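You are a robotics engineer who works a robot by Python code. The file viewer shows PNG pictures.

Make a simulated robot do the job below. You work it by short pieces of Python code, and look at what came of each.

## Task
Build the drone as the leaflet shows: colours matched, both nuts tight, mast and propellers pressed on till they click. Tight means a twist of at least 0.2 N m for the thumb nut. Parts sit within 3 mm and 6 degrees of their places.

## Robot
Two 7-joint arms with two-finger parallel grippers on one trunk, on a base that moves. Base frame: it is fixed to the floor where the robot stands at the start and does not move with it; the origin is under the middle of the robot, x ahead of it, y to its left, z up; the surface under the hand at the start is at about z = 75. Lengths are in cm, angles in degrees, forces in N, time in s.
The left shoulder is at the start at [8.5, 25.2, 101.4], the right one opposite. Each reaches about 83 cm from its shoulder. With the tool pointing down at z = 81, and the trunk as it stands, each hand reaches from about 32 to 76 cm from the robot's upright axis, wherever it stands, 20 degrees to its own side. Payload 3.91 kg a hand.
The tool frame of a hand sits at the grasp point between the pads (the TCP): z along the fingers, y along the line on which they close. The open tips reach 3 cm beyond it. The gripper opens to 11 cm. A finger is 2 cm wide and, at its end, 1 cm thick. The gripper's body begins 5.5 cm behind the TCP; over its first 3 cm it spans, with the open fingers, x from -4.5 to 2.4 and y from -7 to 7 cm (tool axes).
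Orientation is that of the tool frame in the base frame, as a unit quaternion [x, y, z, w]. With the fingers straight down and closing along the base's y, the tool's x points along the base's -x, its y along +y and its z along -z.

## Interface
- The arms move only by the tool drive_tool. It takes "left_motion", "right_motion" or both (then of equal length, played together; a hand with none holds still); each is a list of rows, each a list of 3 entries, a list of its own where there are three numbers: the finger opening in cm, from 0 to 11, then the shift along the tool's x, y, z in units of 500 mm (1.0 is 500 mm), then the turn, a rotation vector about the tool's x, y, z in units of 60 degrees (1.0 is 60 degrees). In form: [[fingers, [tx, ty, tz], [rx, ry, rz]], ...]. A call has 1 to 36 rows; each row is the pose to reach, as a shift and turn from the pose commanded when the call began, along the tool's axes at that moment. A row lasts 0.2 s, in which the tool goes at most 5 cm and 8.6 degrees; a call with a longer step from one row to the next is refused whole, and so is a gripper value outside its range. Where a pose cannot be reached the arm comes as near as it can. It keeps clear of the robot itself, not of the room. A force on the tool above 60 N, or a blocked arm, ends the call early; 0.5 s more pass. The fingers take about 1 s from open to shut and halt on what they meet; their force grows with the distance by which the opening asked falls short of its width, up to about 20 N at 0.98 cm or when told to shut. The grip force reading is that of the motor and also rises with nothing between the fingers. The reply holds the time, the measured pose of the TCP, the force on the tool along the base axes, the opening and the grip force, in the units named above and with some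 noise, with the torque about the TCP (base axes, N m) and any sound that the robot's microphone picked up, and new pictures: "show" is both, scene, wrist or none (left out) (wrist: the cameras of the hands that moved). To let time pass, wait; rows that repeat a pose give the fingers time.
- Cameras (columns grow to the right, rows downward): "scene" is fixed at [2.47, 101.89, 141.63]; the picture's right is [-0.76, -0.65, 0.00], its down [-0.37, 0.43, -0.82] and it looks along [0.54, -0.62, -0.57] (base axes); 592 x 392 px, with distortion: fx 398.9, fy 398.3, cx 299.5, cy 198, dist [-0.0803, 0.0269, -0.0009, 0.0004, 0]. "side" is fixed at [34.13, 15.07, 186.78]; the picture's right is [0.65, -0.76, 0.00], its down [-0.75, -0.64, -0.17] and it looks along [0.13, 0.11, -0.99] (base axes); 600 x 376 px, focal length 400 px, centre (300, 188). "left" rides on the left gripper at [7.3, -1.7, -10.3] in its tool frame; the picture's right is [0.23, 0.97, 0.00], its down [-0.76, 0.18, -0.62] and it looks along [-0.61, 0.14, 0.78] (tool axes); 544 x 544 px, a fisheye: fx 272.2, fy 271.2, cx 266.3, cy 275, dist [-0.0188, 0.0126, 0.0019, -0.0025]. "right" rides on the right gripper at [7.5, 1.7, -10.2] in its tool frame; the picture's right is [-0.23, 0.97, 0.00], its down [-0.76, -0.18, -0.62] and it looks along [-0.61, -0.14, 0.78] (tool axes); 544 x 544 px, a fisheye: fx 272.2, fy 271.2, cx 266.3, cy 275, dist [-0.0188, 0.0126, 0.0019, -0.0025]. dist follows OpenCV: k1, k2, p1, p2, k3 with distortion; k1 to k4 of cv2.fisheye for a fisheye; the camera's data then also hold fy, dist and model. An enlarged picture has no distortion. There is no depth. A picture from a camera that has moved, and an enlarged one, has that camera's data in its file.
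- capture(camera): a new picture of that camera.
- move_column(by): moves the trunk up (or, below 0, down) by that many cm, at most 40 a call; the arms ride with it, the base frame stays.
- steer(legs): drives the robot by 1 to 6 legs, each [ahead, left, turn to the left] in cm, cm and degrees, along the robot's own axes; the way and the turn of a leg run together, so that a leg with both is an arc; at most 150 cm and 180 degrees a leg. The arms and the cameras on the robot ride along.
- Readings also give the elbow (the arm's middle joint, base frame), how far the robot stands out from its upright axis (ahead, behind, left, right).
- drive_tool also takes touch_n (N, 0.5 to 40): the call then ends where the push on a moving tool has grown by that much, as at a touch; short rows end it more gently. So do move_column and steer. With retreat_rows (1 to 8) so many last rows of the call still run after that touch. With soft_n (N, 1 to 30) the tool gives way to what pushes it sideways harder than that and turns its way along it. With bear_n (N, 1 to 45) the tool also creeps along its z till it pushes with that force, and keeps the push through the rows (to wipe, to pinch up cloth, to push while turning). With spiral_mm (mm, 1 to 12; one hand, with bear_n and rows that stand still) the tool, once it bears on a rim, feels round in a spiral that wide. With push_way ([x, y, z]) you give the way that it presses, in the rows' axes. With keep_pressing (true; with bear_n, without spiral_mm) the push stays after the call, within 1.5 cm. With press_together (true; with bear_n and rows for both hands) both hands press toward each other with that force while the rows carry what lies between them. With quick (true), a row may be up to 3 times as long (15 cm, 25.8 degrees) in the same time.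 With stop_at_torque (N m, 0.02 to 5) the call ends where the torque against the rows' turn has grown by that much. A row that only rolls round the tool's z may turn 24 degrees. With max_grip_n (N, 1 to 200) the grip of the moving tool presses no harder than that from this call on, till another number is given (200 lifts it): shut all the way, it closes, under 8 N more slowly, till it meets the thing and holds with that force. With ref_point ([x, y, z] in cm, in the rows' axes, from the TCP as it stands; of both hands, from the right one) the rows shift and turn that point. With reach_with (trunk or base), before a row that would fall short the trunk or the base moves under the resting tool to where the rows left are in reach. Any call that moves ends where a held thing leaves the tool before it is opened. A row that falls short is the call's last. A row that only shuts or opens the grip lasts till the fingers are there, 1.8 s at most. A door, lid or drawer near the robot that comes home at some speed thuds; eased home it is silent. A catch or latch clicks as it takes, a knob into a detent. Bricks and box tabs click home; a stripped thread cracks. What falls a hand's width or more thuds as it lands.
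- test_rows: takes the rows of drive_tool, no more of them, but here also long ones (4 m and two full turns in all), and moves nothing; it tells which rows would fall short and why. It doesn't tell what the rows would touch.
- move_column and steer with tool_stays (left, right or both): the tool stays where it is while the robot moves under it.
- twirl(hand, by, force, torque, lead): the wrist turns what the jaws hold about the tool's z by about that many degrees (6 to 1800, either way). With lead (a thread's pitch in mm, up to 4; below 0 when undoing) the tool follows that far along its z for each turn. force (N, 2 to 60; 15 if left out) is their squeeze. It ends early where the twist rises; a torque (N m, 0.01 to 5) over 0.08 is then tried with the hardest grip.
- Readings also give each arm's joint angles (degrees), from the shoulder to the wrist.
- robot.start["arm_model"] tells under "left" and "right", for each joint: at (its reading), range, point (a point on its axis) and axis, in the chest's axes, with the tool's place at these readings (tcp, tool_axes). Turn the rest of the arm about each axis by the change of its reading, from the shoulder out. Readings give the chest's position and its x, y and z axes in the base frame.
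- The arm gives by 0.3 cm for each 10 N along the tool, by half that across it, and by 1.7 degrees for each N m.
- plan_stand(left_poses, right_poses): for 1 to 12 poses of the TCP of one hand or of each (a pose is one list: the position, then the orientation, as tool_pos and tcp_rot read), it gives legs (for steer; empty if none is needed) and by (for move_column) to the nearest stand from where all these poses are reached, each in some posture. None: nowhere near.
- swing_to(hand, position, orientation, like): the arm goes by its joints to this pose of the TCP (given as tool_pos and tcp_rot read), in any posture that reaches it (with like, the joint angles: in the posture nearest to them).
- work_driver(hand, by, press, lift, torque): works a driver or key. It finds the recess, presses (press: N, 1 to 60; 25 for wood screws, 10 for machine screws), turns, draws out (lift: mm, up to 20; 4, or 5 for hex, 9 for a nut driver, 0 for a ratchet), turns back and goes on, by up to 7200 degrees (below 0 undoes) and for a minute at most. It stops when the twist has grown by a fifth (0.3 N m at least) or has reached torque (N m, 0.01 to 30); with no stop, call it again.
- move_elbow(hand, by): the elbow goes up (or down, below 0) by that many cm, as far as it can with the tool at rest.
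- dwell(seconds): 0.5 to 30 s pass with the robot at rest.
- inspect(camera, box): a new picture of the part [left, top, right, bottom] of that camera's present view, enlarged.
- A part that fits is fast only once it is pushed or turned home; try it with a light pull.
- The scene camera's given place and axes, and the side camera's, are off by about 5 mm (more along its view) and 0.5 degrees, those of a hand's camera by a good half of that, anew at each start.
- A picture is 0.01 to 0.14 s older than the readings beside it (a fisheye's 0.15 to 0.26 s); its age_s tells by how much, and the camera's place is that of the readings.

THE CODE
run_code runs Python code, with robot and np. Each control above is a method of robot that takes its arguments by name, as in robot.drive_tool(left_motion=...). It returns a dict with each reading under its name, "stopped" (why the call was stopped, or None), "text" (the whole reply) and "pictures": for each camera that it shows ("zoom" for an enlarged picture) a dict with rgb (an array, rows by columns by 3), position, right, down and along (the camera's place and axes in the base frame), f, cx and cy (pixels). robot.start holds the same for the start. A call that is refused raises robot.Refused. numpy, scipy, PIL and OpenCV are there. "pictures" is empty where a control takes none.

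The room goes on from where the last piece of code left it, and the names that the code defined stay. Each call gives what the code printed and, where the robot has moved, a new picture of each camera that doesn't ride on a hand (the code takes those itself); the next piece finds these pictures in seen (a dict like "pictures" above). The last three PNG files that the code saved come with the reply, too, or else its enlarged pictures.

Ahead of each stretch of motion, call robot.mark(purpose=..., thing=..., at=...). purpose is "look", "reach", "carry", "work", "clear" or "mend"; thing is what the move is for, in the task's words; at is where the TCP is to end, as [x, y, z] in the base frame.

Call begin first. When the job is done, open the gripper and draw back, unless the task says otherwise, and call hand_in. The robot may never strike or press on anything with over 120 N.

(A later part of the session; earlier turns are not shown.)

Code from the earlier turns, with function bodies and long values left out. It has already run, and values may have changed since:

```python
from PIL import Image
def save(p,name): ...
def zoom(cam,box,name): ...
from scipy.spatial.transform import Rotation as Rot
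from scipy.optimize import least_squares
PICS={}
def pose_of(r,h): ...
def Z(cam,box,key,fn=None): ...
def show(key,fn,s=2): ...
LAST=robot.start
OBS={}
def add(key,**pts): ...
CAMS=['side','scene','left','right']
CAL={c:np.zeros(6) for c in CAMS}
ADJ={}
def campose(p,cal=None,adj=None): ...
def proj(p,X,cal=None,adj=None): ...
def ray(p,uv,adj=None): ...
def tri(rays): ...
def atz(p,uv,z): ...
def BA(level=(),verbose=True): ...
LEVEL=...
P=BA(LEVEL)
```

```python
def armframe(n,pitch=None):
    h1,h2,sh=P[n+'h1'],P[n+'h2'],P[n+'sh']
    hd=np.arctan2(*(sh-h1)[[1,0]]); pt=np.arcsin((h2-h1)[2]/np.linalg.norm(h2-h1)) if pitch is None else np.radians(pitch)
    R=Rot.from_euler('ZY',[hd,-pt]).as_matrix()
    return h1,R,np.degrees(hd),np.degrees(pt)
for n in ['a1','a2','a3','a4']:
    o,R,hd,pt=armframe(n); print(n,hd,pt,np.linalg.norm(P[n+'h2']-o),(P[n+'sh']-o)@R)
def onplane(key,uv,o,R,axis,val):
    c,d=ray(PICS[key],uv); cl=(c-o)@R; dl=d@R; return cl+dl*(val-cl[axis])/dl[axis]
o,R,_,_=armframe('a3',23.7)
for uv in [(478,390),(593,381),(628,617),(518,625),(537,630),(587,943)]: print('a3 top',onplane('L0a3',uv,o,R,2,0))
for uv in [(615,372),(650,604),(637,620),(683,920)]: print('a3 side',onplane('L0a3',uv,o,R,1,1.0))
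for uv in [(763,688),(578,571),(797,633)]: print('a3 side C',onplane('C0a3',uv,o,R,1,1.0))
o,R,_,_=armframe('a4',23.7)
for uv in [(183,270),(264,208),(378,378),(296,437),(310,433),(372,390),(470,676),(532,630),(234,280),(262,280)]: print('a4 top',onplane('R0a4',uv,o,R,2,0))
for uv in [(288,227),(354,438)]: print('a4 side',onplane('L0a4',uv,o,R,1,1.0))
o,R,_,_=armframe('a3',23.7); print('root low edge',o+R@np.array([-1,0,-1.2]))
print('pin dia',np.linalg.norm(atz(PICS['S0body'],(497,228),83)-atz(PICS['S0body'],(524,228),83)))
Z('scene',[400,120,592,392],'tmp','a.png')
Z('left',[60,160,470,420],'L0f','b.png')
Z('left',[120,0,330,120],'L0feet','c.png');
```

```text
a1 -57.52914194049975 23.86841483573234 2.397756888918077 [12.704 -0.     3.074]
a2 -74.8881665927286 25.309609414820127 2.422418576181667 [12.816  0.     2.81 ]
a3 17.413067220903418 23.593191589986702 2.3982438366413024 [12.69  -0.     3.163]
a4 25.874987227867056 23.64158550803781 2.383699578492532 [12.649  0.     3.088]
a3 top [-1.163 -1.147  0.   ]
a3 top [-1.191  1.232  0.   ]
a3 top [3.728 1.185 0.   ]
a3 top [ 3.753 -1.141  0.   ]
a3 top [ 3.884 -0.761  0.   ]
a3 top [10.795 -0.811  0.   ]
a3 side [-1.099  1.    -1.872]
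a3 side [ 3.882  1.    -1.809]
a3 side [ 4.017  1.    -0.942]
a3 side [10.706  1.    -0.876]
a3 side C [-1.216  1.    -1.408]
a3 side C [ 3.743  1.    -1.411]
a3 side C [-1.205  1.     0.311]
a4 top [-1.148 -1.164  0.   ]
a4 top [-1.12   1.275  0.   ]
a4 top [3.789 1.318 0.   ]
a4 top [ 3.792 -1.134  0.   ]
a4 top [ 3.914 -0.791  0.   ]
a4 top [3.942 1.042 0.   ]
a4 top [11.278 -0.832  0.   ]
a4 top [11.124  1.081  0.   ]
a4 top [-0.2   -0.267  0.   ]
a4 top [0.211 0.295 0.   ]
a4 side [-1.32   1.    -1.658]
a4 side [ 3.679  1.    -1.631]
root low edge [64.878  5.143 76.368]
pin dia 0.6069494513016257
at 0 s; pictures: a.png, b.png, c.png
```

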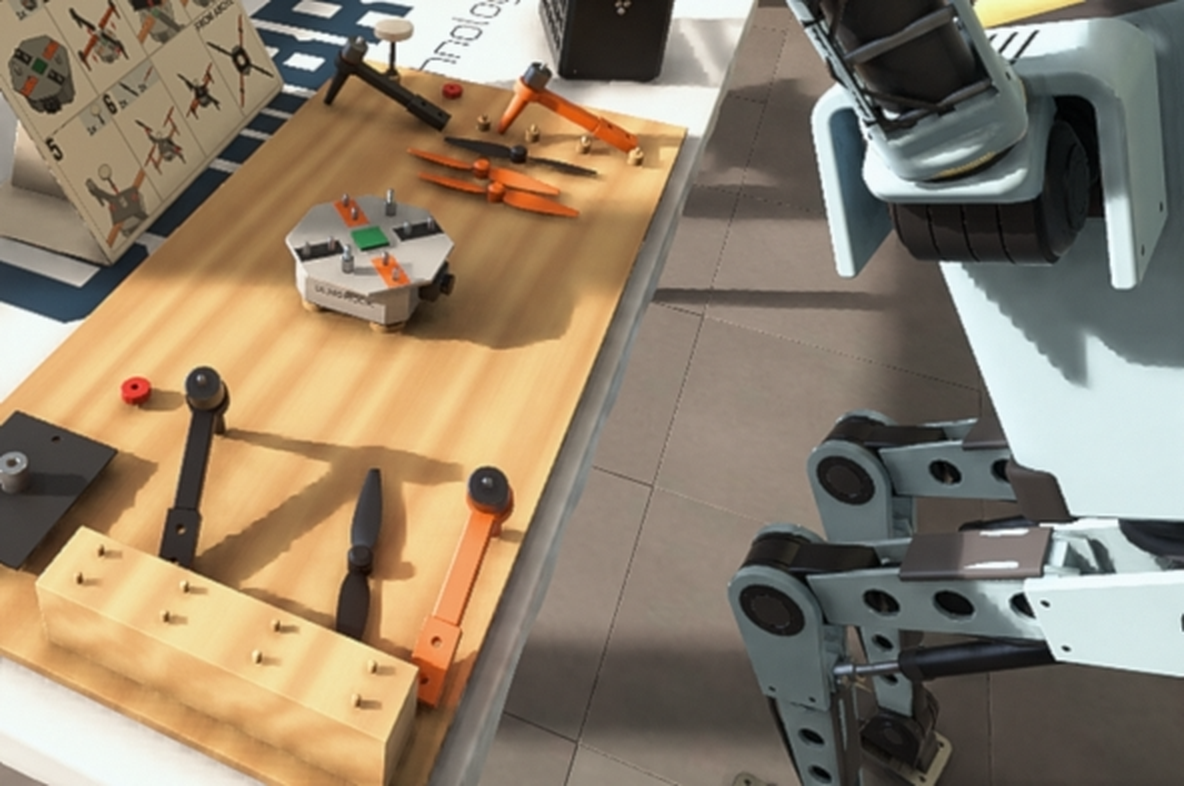

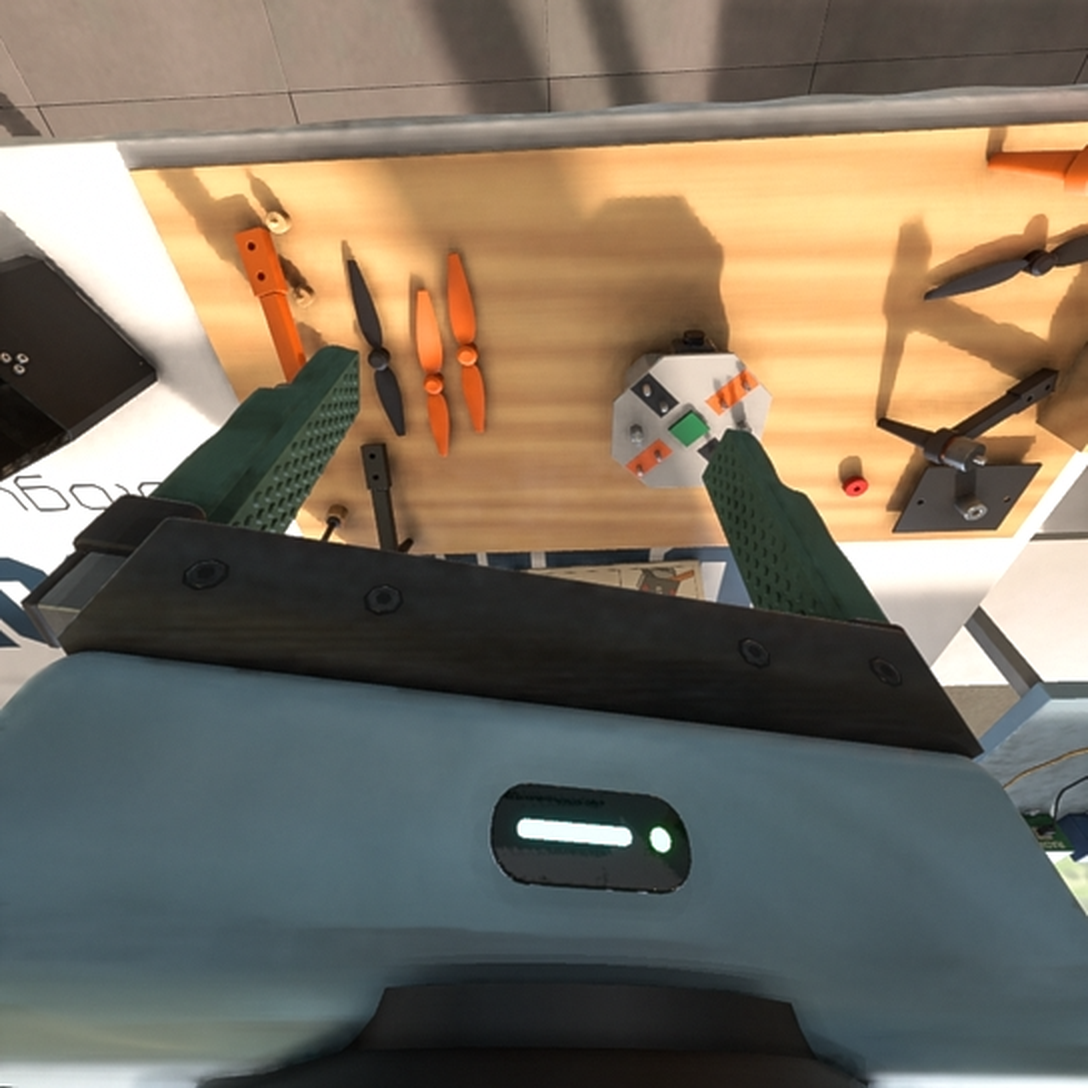

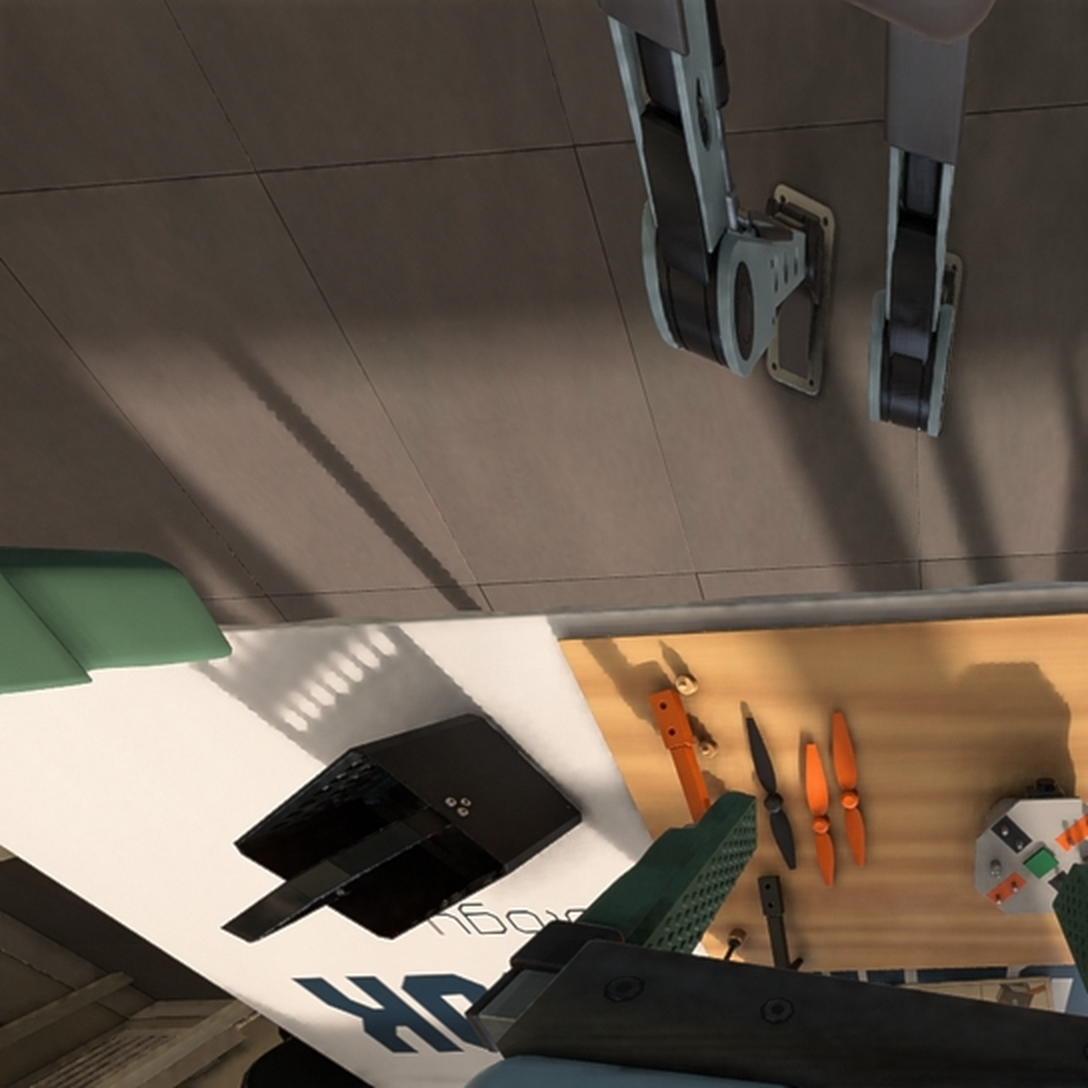

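```python
t0,R0=PICS['L0f']['tool']
for uv in [(358,352),(360,412),(287,530),(228,524)]: print('-y',onplane('L0f',uv,t0,R0,1,-5.5))
for uv in [(722,432),(702,476),(752,607),(832,618)]: print('+y',onplane('L0f',uv,t0,R0,1,5.5))
for uv in [(598,643),(602,850),(480,1060),(215,1088)]: print('-y',onplane('L0a4',uv,t0,R0,1,-5.5))
for uv in [(719,633),(574,910),(640,1085),(1010,1085)]: print('+y',onplane('L0body',uv,t0,R0,1,5.5))
t1,R1=PICS['R0a4']['tool']
for uv in [(792,290),(792,522),(1065,955)]: print('R +y',onplane('R0a4',uv,t1,R1,1,5.5))
# side profile of the left hand's finger as the right camera sees it
for uv in [(692,835),(765,712),(870,668),(940,945),(926,975),(1085,712)]: print('outer',onplane('R0body',uv,t0,R0,1,-6.5))
AM=robot.start['arm_model']
def FK(h,q,chest):
    m=AM[h]; R=np.eye(3); t=np.zeros(3); pts=[]
    for i in range(7):
        a=np.array(m['axis'][i]); a=a/np.linalg.norm(a); p=np.array(m['point'][i]); pts.append(R@p+t)
        Ri=Rot.from_rotvec(a*np.radians(q[i]-m['at'][i])).as_matrix(); t=t+R@(p-Ri@p); R=R@Ri
    c,C=chest
    return c+C@(R@np.array(m['tcp'])+t), C@R@np.array(m['tool_axes']).T, [c+C@x for x in pts]
ch0=(np.array(robot.start['chest position']),np.array(robot.start['chest axes']).T)
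for h in['left','right']: print(FK(h,AM[h]['at'],ch0))
def Rdown(yaw,pitch=0):  # tool down, its -x along heading yaw, raised by pitch
    return Rot.from_euler('ZY',[yaw,-pitch],degrees=True).as_matrix()@np.diag([-1.,1,-1])
def pose7(p,R): return [float(x) for x in p]+[float(x) for x in Rot.from_matrix(R).as_quat()]
C=np.mean([P[k] for k in['BFi','BFo','BNi','BNo','OFi','OFo','ONi','ONo']],0); print(C)
up=np.array([0,0,1.])
L=[pose7(P['a1h2']+up*2,Rdown(-57.5,24)),pose7(P['a2h2']+up*2,Rdown(-74.9,24)),pose7(P['boss']+up*2,Rdown(15)),pose7(P['BNo']+up*3,Rdown(-119.75)),pose7(P['ONo']+up*3,Rdown(-29.75)),pose7(P['stL']+up*2,Rdown(0)),pose7([60.2,50,88],Rdown(60))]
Rr=[pose7(P['a3h2']+up*2,Rdown(17.4,24)),pose7(P['a4h2']+up*2,Rdown(25.9,24)),pose7(P['mast']+up*2,Rdown(15)),pose7(P['BFo']+up*3,Rdown(60.25)),pose7(P['OFo']+up*3,Rdown(-29.75)),pose7(P['stR']+up*2,Rdown(0)),pose7([37.7,43.9,88],Rdown(-29.75))]
print(robot.plan_stand(left_poses=L,right_poses=Rr))
```

```text
-y [ 1.079 -5.5    2.754]
-y [-0.912 -5.5    2.886]
-y [-0.887 -5.5   -2.439]
-y [ 1.028 -5.5   -4.344]
+y [0.867 5.5   2.905]
+y [-0.756  5.5    2.748]
+y [-0.871  5.5   -2.576]
+y [ 1.149  5.5   -4.439]
-y [ 1.076 -5.5    2.825]
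-y [-0.88 -5.5   2.88]
-y [-0.979 -5.5   -0.145]
-y [ 1.357 -5.5   -3.564]
+y [1.101 5.5   2.734]
+y [-0.785  5.5    2.752]
+y [-0.821  5.5    1.226]
+y [ 1.313  5.5   -1.284]
R +y [1.103 5.5   2.824]
R +y [-0.739  5.5    2.792]
R +y [-0.744  5.5   -2.342]
outer [-0.814 -6.5    2.894]
outer [ 0.729 -6.5    2.959]
outer [ 1.451 -6.5    2.346]
outer [-0.855 -6.5    0.369]
outer [-1.191 -6.5    0.294]
outer [ 1.592 -6.5    0.678]
(array([ 38.765,  18.99 , 112.845]), array([[-1.   , -0.002,  0.001],
       [-0.002,  1.   , -0.001],
       [-0.001, -0.001, -1.   ]]), [array([  8.459,  18.11 , 101.494]), array([  8.459,  25.11 , 101.494]), array([ 11.629,  31.29 , 108.661]), array([ 20.975,  43.63 , 126.336]), array([ 27.658,  36.57 , 129.679]), array([ 38.75 ,  19.   , 131.843]), array([ 38.761,  19.   , 126.344])])
(array([ 35.912,  -6.56 , 112.936]), array([[-1.   , -0.001,  0.001],
       [-0.001,  1.   ,  0.001],
       [-0.001,  0.001, -1.   ]]), [array([  8.459, -18.29 , 101.494]), array([  8.459, -25.29 , 101.494]), array([ 16.672, -28.73 , 106.013]), array([ 36.08 , -34.16 , 118.079]), array([ 37.69 , -25.67 , 123.627]), array([ 35.889,  -6.59 , 131.94 ]), array([ 35.9  ,  -6.58 , 126.441])])
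[52.017 35.694 83.288]
{'stopped': None, 'text': 'legs: [[22.5, 22.5, 0.0], [0.0, 0.0, 15.0]]\nby: 20.0', 'legs': [[22.5, 22.5, 0.0], [0.0, 0.0, 15.0]], 'by': 20.0, 'pictures': {}}
at 0 s; pictures: scene, side
```

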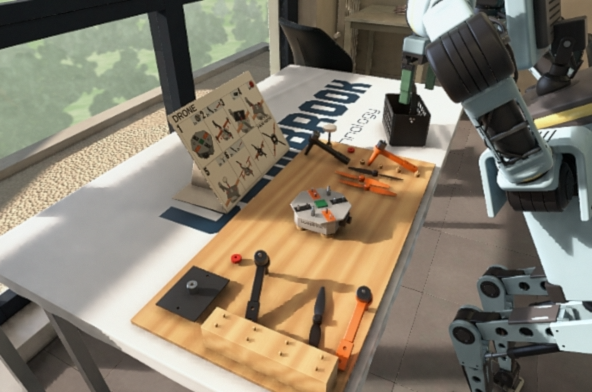

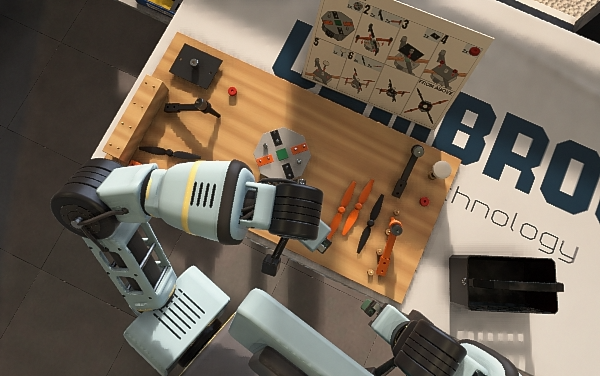

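```python
def chest_at(u,v,hd,base=ch0,b0=(-0.14,-0.09,0.0)):
    Rz=Rot.from_euler('Z',hd-b0[2],degrees=True).as_matrix()
    T=Rot.from_euler('Z',15.3,degrees=True).as_matrix()
    xy=T@np.array([u,v,0])
    return xy+Rz@(base[0]-np.array([b0[0],b0[1],0])), Rz@base[1]
def IK(h,p,R,chest,q0,elbow=None,wel=0.0,free7=True):
    rg=np.array(AM[h]['range']); lo=rg[:,0]+2; hi=rg[:,1]-2
    if free7: lo[6]=-720; hi[6]=720
    q0=np.clip(q0,lo+.01,hi-.01)
    def f(q):
        t,Rq,pts=FK(h,q,chest)
        return np.concatenate([t-p,20*Rot.from_matrix(Rq@R.T).as_rotvec(),0.002*(q-q0)[:6]])
    s=least_squares(f,q0,bounds=(lo,hi),max_nfev=60)
    return s.x,np.linalg.norm(s.fun[:6]),FK(h,s.x,chest)[2][3]
def gp(n,yaw,pitch=0,dz=2): 
    R=Rdown(yaw,pitch); return (P[n] if isinstance(n,str) else np.array(n,float))-R[:,2]*dz,R
tasksL={'a1':gp('a1h2',-57.5,24),'a1->BN':gp('BNo',-119.75),'a1->BF':gp('BFo',60.25),'a2':gp('a2h2',-74.9,24),'a2->OF':gp('OFo',-29.75),'a2->ON':gp('ONo',-209.75),'plate':gp('boss',15),'nut1':gp('nut1',15),'stL':gp('stL',15),'p1':gp('p1',-90),'mBF':gp([60.2,50,86],-120)}
tasksR={'a3':gp('a3h2',17.4,24),'a3->BF':gp('BFo',60.25),'a4':gp('a4h2',25.9,24),'a4->OF':gp('OFo',-29.75),'a4->ON':gp('ONo',150.25),'mast':gp('mast',15),'nut2':gp('nut2',15),'stR':gp('stR',15),'p2':gp('p2',15),'mON':gp([37.7,43.9,86],-29.75),'mOF':gp([66.3,27.5,86],-29.75),'mBN':gp([43.8,21.4,86],60)}
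for (u,v) in [(8,19),(11,19)]:
    ch=chest_at(u,v,15.3); print(u,v,ch[0])
    for h,T in[('left',tasksL),('right',tasksR)]:
        for k,(p,R) in T.items():
            q,e,el=IK(h,p,R,ch,np.array(AM[h]['at'])); print(h,k,np.round(q),'err %.2f'%e,np.round(el))
```

```text
8 19 [  9.416  22.274 102.64 ]
left a1 [-19. 113.  38. 103. 120. -54. -55.] err 0.00 [  9.  79. 108.]
left a1->BN [-53. 145.  90. 118.  90. -70. -51.] err 10.75 [ 28.  71. 103.]
left a1->BF [-52. 145.  90. 103.  91. -78. 113.] err 6.81 [ 28.  71. 103.]
left a2 [-16.  73.  50. 134. 102. -84. -60.] err 0.00 [-9. 77. 95.]
left a2->OF [-54. 145.  90. 108.  89. -67.  29.] err 12.71 [ 28.  71. 102.]
left a2->ON [-51. 145.  90. 115.  93. -82. 215.] err 4.48 [ 28.  71. 103.]
left plate [-36. 145.  49.  61. 119. -72.  16.] err 0.00 [ 26.  71. 109.]
left nut1 [-58. 145.  90.  75.  88. -86.  40.] err 0.54 [ 28.  71. 100.]
left stL [-50. 145.  90. 109.  94. -82.  73.] err 5.09 [ 28.  71. 104.]
left p1 [-14. 116.  37. 132.  93. -68. -46.] err 0.00 [ 10.  79. 110.]
left mBF [-49. 145.  90.  88.  93. -82. -82.] err 5.57 [ 28.  71. 104.]
right a3 [ 120.   60.  -90.  109. -112.   71. -129.] err 0.00 [ 43. -23. 100.]
right a3->BF [ 131.   -2.  -94.   66.  -83.   89. -157.] err 0.00 [ 48.  11. 105.]
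right a4 [ 111.   96.  -84.  142. -106.   65. -142.] err 2.25 [ 26. -34. 102.]
right a4->OF [130.  13. -92.  81. -85.  90. -67.] err 0.00 [ 51.   2. 104.]
right a4->ON [ 130.    4.  -91.   89.  -85.   89. -229.] err 0.00 [ 49.   8. 105.]
right mast [ 130.   41.  -93.   59.  -87.   93. -162.] err 0.00 [ 49. -13. 104.]
right nut2 [ 123.   57.  -92.   86.  -91.   86. -150.] err 0.00 [ 45. -21. 101.]
right stR [ 130.   17.  -90.   93.  -85.   92. -104.] err 0.00 [ 51.   0. 105.]
right p2 [ 122.   47.  -91.  119.  -94.   88. -107.] err 0.00 [ 47. -17. 100.]
right mON [135.  -8. -90.  89. -80.  89. -38.] err 0.00 [ 47.  14. 107.]
right mOF [132.  16. -92.  66. -84.  93. -85.] err 0.00 [ 51.   1. 105.]
right mBN [ 129.   33.  -84.  124.  -82.   95. -132.] err 0.00 [ 50.  -9. 104.]
11 19 [ 12.31   23.066 102.64 ]
left a1 [-16. 108.  37. 109. 115. -56. -51.] err 0.00 [  9.  81. 107.]
left a1->BN [-52. 145.  90. 122.  91. -70. -48.] err 10.35 [ 31.  71. 103.]
left a1->BF [-52. 145.  90. 107.  92. -80. 117.] err 5.88 [ 31.  71. 103.]
left a2 [-18.  66.  54. 138. 101. -88. -61.] err 0.00 [-9. 76. 93.]
left a2->OF [-53. 145.  90. 111.  89. -68.  32.] err 11.91 [ 31.  71. 102.]
left a2->ON [-51. 145.  90. 120.  93. -83. 220.] err 3.99 [ 31.  71. 104.]
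left plate [-30. 142.  41.  73. 121. -68.  20.] err 0.00 [ 27.  73. 111.]
left nut1 [-42. 145.  64.  83. 103. -73.  43.] err 0.00 [ 30.  72. 107.]
left stL [-49. 145.  90. 113.  95. -83.  78.] err 4.35 [ 31.  71. 105.]
left p1 [-13. 111.  36. 138.  90. -71. -43.] err 0.00 [ 11.  80. 109.]
left mBF [-49. 145.  90.  92.  94. -85. -78.] err 4.15 [ 31.  71. 105.]
right a3 [ 120.   64.  -90.  116. -113.   72. -126.] err 0.00 [ 45. -24. 100.]
right a3->BF [ 131.    1.  -93.   75.  -84.   89. -151.] err 0.00 [ 52.  10. 105.]
right a4 [ 104.  100.  -79.  142. -100.   62. -148.] err 4.11 [ 27. -34. 103.]
right a4->OF [129.  16. -91.  89. -86.  90. -61.] err 0.00 [ 54.   2. 104.]
right a4->ON [ 130.    4.  -91.   96.  -85.   89. -224.] err 0.00 [ 52.   8. 105.]
right mast [ 130.   47.  -91.   71.  -88.   93. -156.] err 0.00 [ 50. -16. 104.]
right nut2 [ 123.   61.  -92.   94.  -91.   86. -147.] err 0.00 [ 46. -23. 101.]
right stR [130.  19. -89. 100. -85.  92. -99.] err 0.00 [ 54.   0. 104.]
right p2 [ 121.   49.  -91.  126.  -94.   88. -103.] err 0.00 [ 50. -17. 100.]
right mON [135.  -9. -89.  94. -80.  89. -33.] err 0.00 [ 49.  15. 107.]
right mOF [132.  20. -91.  76. -84.  93. -79.] err 0.00 [ 54.  -1. 105.]
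right mBN [ 129.   33.  -83.  130.  -81.   95. -127.] err 0.00 [ 53.  -8. 104.]
at 0 s; pictures: none, as the robot has not moved
```

```python
from scipy.ndimage import uniform_filter1d
from scipy.spatial.transform import Slerp
def upd(r):
    global LAST
    if 'left_tool_pos' in r: LAST=r
    return r
def brief(r,hs=('left','right')):
    for h in hs:
        p,R=pose_of(r,h); 
        print(h,'pos',p,'yaw %.2f'%np.degrees(np.arctan2(-R[1,0],-R[0,0])),'z',R[:,2],'w',r[h+'_width'],'gf',r[h+'_finger_force'],'F',r[h+'_ft_force'],'T',r[h+'_ft_torque'],'\n   q',r[h+'_joint angles'],'elbow',r[h+'_elbow'])
    std=('t','left_','right_','trunk','robot x','stands','chest')
    print('t',r['t'],'stopped',r['stopped'],[l for l in r['text'].split('\n') if not (l.startswith(std[1:]) or l.startswith('t:'))])
robot.mark(purpose='reach',thing='drone parts (stand square before the board)',at=[36.5,23.0,112.8])
r=upd(robot.steer(legs=[[2.8,19.7,15.3]]))
print(r['text'])
```

```text
t: 2.4
left_tool_pos: [32.59, 48.21, 112.7]
left_tcp_rot: [-0.134, 0.991, 0.0, 0.002]
left_ft_force: [-0.2, 0.3, -0.9]
left_ft_torque: [-0.03, -0.02, 0.02]
left_width: 11.0
left_finger_force: 0.2
left_joint angles: [11.1, 141.7, 62.5, 106.1, 141.4, -95.9, 57.8]
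left_elbow: [8.92, 67.24, 126.15]
right_tool_pos: [36.57, 22.84, 112.94]
right_tcp_rot: [-0.133, 0.991, 0.001, 0.001]
right_ft_force: [-0.3, 0.1, 0.2]
right_ft_torque: [0.01, 0.0, 0.01]
right_width: 11.02
right_finger_force: 0.1
right_joint angles: [153.8, 20.1, -66.5, 101.8, -53.5, 113.4, -84.7]
right_elbow: [44.23, -3.9, 117.99]
trunk travel left (down, up): [-27.4, 24.0]
robot x, y, heading: [0.28, 19.82, 15.5]
stands out: [43.9, 31.9, 51.2, 41.0]
chest position: [6.71, 21.55, 102.51]
chest axes: [[0.7905, 0.2165, -0.5729], [-0.2637, 0.9646, 0.0006], [0.5528, 0.1505, 0.8196]]
at 2 s; pictures: scene, side
```

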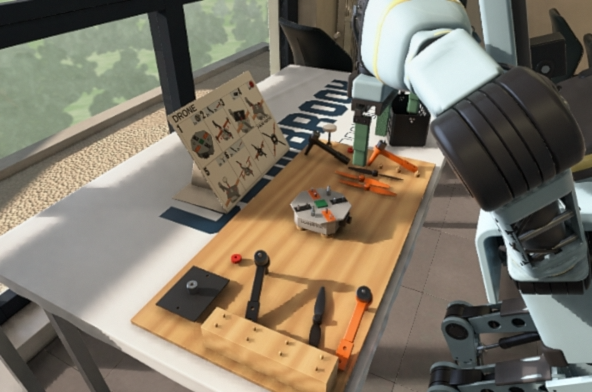

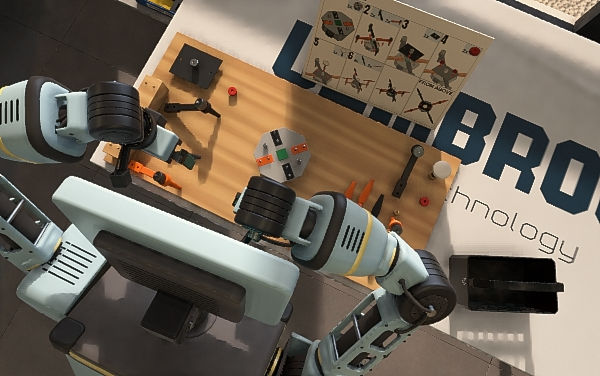

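```python
from PIL import ImageDraw
STAND=[1]
for k in PICS: PICS[k]['stand']=0
def fullproj(cam,X):
    if cam in('left','right'):
        t,R=pose_of(LAST,cam); f=robot_cam[cam]; c=t+R@f[0]; Rc=R@f[1]; q=(np.atleast_2d(X)-c)@Rc
        rr=np.hypot(q[:,0],q[:,1]); th=np.arctan2(rr,q[:,2]); k=[-0.0188,0.0126,0.0019,-0.0025]
        td=th*(1+k[0]*th**2+k[1]*th**4+k[2]*th**6+k[3]*th**8)
        return np.stack([266.3+272.2*td*q[:,0]/rr,275+271.2*td*q[:,1]/rr],1)
    p=robot.start['pictures'][cam]; q=(np.atleast_2d(X)-p['position'])@np.stack([p['right'],p['down'],p['along']],1)
    x=q[:,:2]/q[:,2:]; r2=(x**2).sum(1,keepdims=True)
    if cam=='scene': x=x*(1-0.0803*r2+0.0269*r2**2)
    return x*p['f']+[p['cx'],p['cy']]
robot_cam={}
for cam,k in[('left','L0body'),('right','R0body')]:
    p=PICS[k]; t,R=p['tool']; robot_cam[cam]=((p['position']-t)@R,R.T@np.stack([p['right'],p['down'],p['along']],1))
def look(cam,X,rad,key,fn=None,pts=None):
    X=np.atleast_2d(X); Q=np.concatenate([X+rad*d for d in np.concatenate([np.eye(3),-np.eye(3)])])
    uv=fullproj(cam,Q); lo=uv.min(0); hi=uv.max(0); W,H={'left':(544,544),'right':(544,544),'side':(600,376),'scene':(592,392)}[cam]
    lo=np.clip(lo,0,[W-10,H-10]); hi=np.clip(hi,10,[W,H])
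    p=Z(cam,[lo[0],lo[1],hi[0],hi[1]],key); p['stand']=round(LAST['t'],2)
    if fn: ov(key,fn,pts)
    return p
def ov(key,fn,pts=None,gain=1.0):
    p=PICS[key]; a=np.asarray(p['rgb']).astype(float)
    if gain!=1: a=255*(a/255)**(1/gain)
    im=Image.fromarray(a.astype(np.uint8)); im=im.resize((im.width*2,im.height*2),Image.LANCZOS); d=ImageDraw.Draw(im)
    if pts is not None:
        if not isinstance(pts,dict): pts={n:P[n] for n in pts}
        out={}
        for n,X in pts.items():
            u,v=proj(p,X,adj=ADJ.get((p['cam'],p.get('stand'))))[0]
            if 0<u<im.width and 0<v<im.height:
                d.ellipse([u-2,v-2,u+2,v+2],fill=(0,255,255)); d.text((u+6,v-14),n,fill=(0,255,255)); out[n]=(int(round(u)),int(round(v)))
        print(key,out)
    im.save(fn)
PINS=['BFo','BFi','BNo','BNi','OFo','OFi','ONo','ONi','stL','stR']
PATCH=[a+b for a in['bf','of','on','bn'] for b in '1234']
look('left',[P['a2h1'],P['a2sh'],P['p1'],P['k3']],3,'L1a2','a.png',['a2h1','a2h2','a2sh','p1','k3','kp7','kp8'])
look('left',[P['a1h1'],P['a1sh'],P['k2'],P['nut1']],2,'L1a1','b.png',['a1h1','a1h2','a1sh','k2','k1','kp1','kp2','nut1','pc3','pc4'])
look('right',C,7,'R1body','c.png',PINS+PATCH);
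```

```text
L1a2 {'a2h1': (635, 561), 'a2h2': (549, 543), 'a2sh': (227, 494), 'p1': (123, 869), 'k3': (844, 626), 'kp7': (967, 829), 'kp8': (850, 798)}
L1a1 {'a1h1': (921, 392), 'a1h2': (819, 424), 'a1sh': (429, 660), 'k2': (1002, 745), 'nut1': (92, 739), 'pc3': (419, 698), 'pc4': (959, 797)}
R1body {'BFo': (895, 779), 'BFi': (766, 700), 'BNo': (176, 343), 'BNi': (326, 434), 'OFo': (256, 896), 'OFi': (365, 776), 'ONo': (894, 193), 'ONi': (756, 347), 'stL': (982, 552), 'stR': (186, 707), 'bf1': (976, 705), 'bf2': (862, 815), 'bf3': (632, 677), 'bf4': (743, 560), 'of1': (266, 926), 'of2': (147, 860), 'of3': (342, 636), 'of4': (464, 710), 'on1': (855, 50), 'on2': (985, 137), 'on3': (738, 409), 'on4': (612, 329), 'bn1': (59, 334), 'bn2': (163, 199), 'bn3': (432, 365), 'bn4': (325, 493)}
at 2 s; pictures: a.png, b.png, c.png
```

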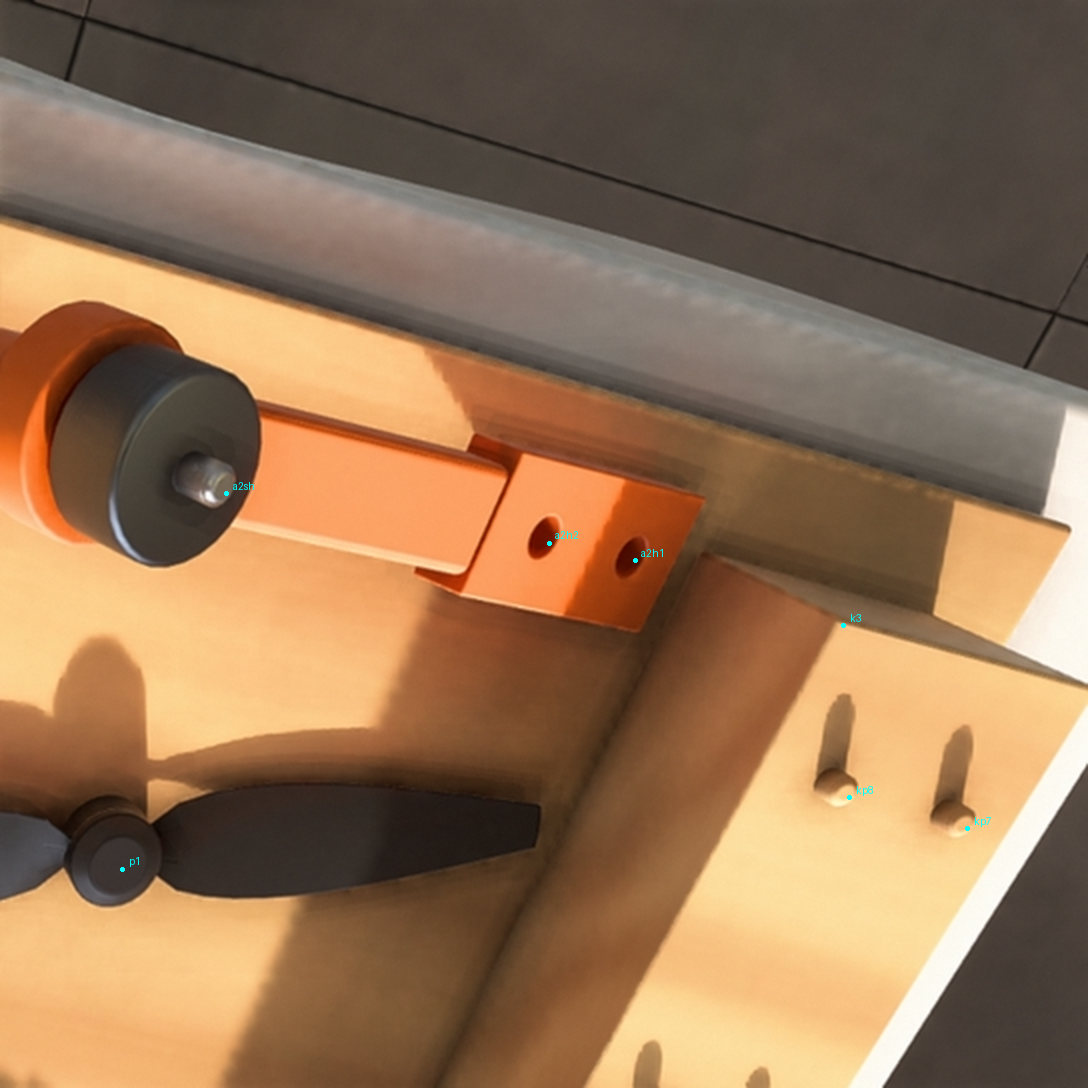

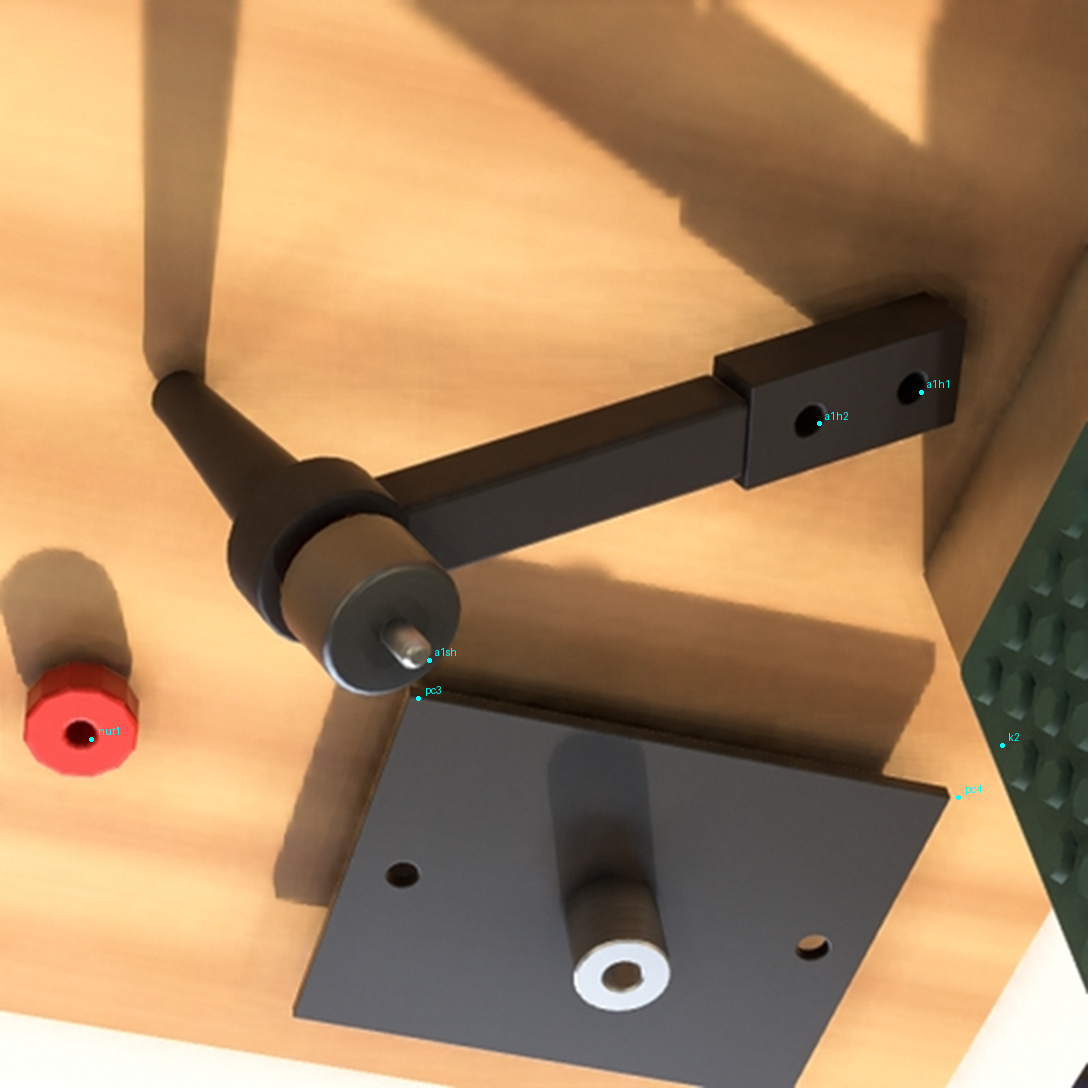

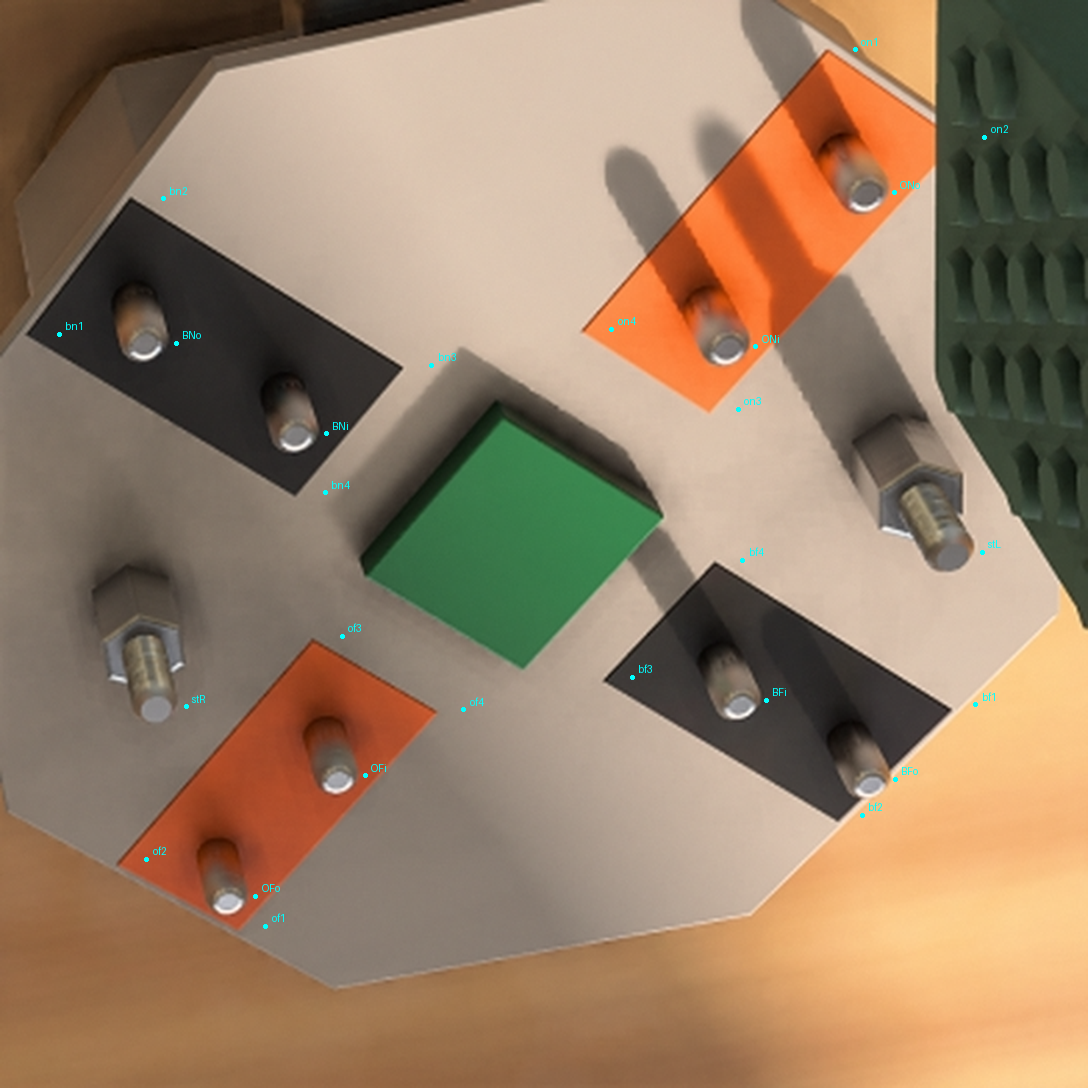

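```python
add('L1a2',a2h1=(633,556),a2h2=(546,536),a2sh=(216,488),p1=(117,866),k3=(837,622),kp7=(962,826),kp8=(844,795))
add('L1a1',a1h1=(913,388),a1h2=(811,421),a1sh=(415,653),nut1=(81,735),pc3=(409,696),pc4=(950,797),plhR=(402,874),plhL=(813,947),boss=(622,975),pc2=(294,1015))
add('R1body',BFo=(870,785),BFi=(739,705),BNo=(145,345),BNi=(296,436),OFo=(227,902),OFi=(338,780),ONo=(866,194),ONi=(727,349),stL=(953,555),stR=(156,708),bf1=(952,710),bf2=(838,822),bf3=(604,681),bf4=(716,562),of2=(117,863),of3=(313,639),of4=(437,713),on1=(827,49),on3=(709,412),on4=(582,330),bn1=(27,334),bn2=(131,198),bn3=(403,368),bn4=(296,496),o5=(217,70),o2=(335,989),o1=(752,914))
Z('right',[90,160,460,380],'R1f','a.png'); PICS['R1f']['stand']=round(LAST['t'],2)
Z('left',[90,160,460,380],'L1f','b.png'); PICS['L1f']['stand']=round(LAST['t'],2)
look('left',C,7,'L1body','c.png',PINS+PATCH);
```

```text
L1body {'BFo': (934, 978), 'BFi': (815, 858), 'BNo': (234, 276), 'BNi': (388, 429), 'OFo': (318, 862), 'OFi': (428, 784), 'ONo': (934, 423), 'ONi': (805, 516), 'stL': (950, 777), 'stR': (178, 626), 'bf1': (1050, 948), 'bf2': (947, 1012), 'bf3': (734, 800), 'bf4': (839, 729), 'of1': (373, 907), 'of2': (252, 796), 'of3': (452, 650), 'of4': (571, 768), 'on1': (948, 288), 'on2': (1065, 421), 'on3': (836, 583), 'on4': (718, 457), 'bn1': (167, 233), 'bn2': (275, 142), 'bn3': (543, 420), 'bn4': (436, 502)}
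at 2 s; pictures: a.png, b.png, c.png
```

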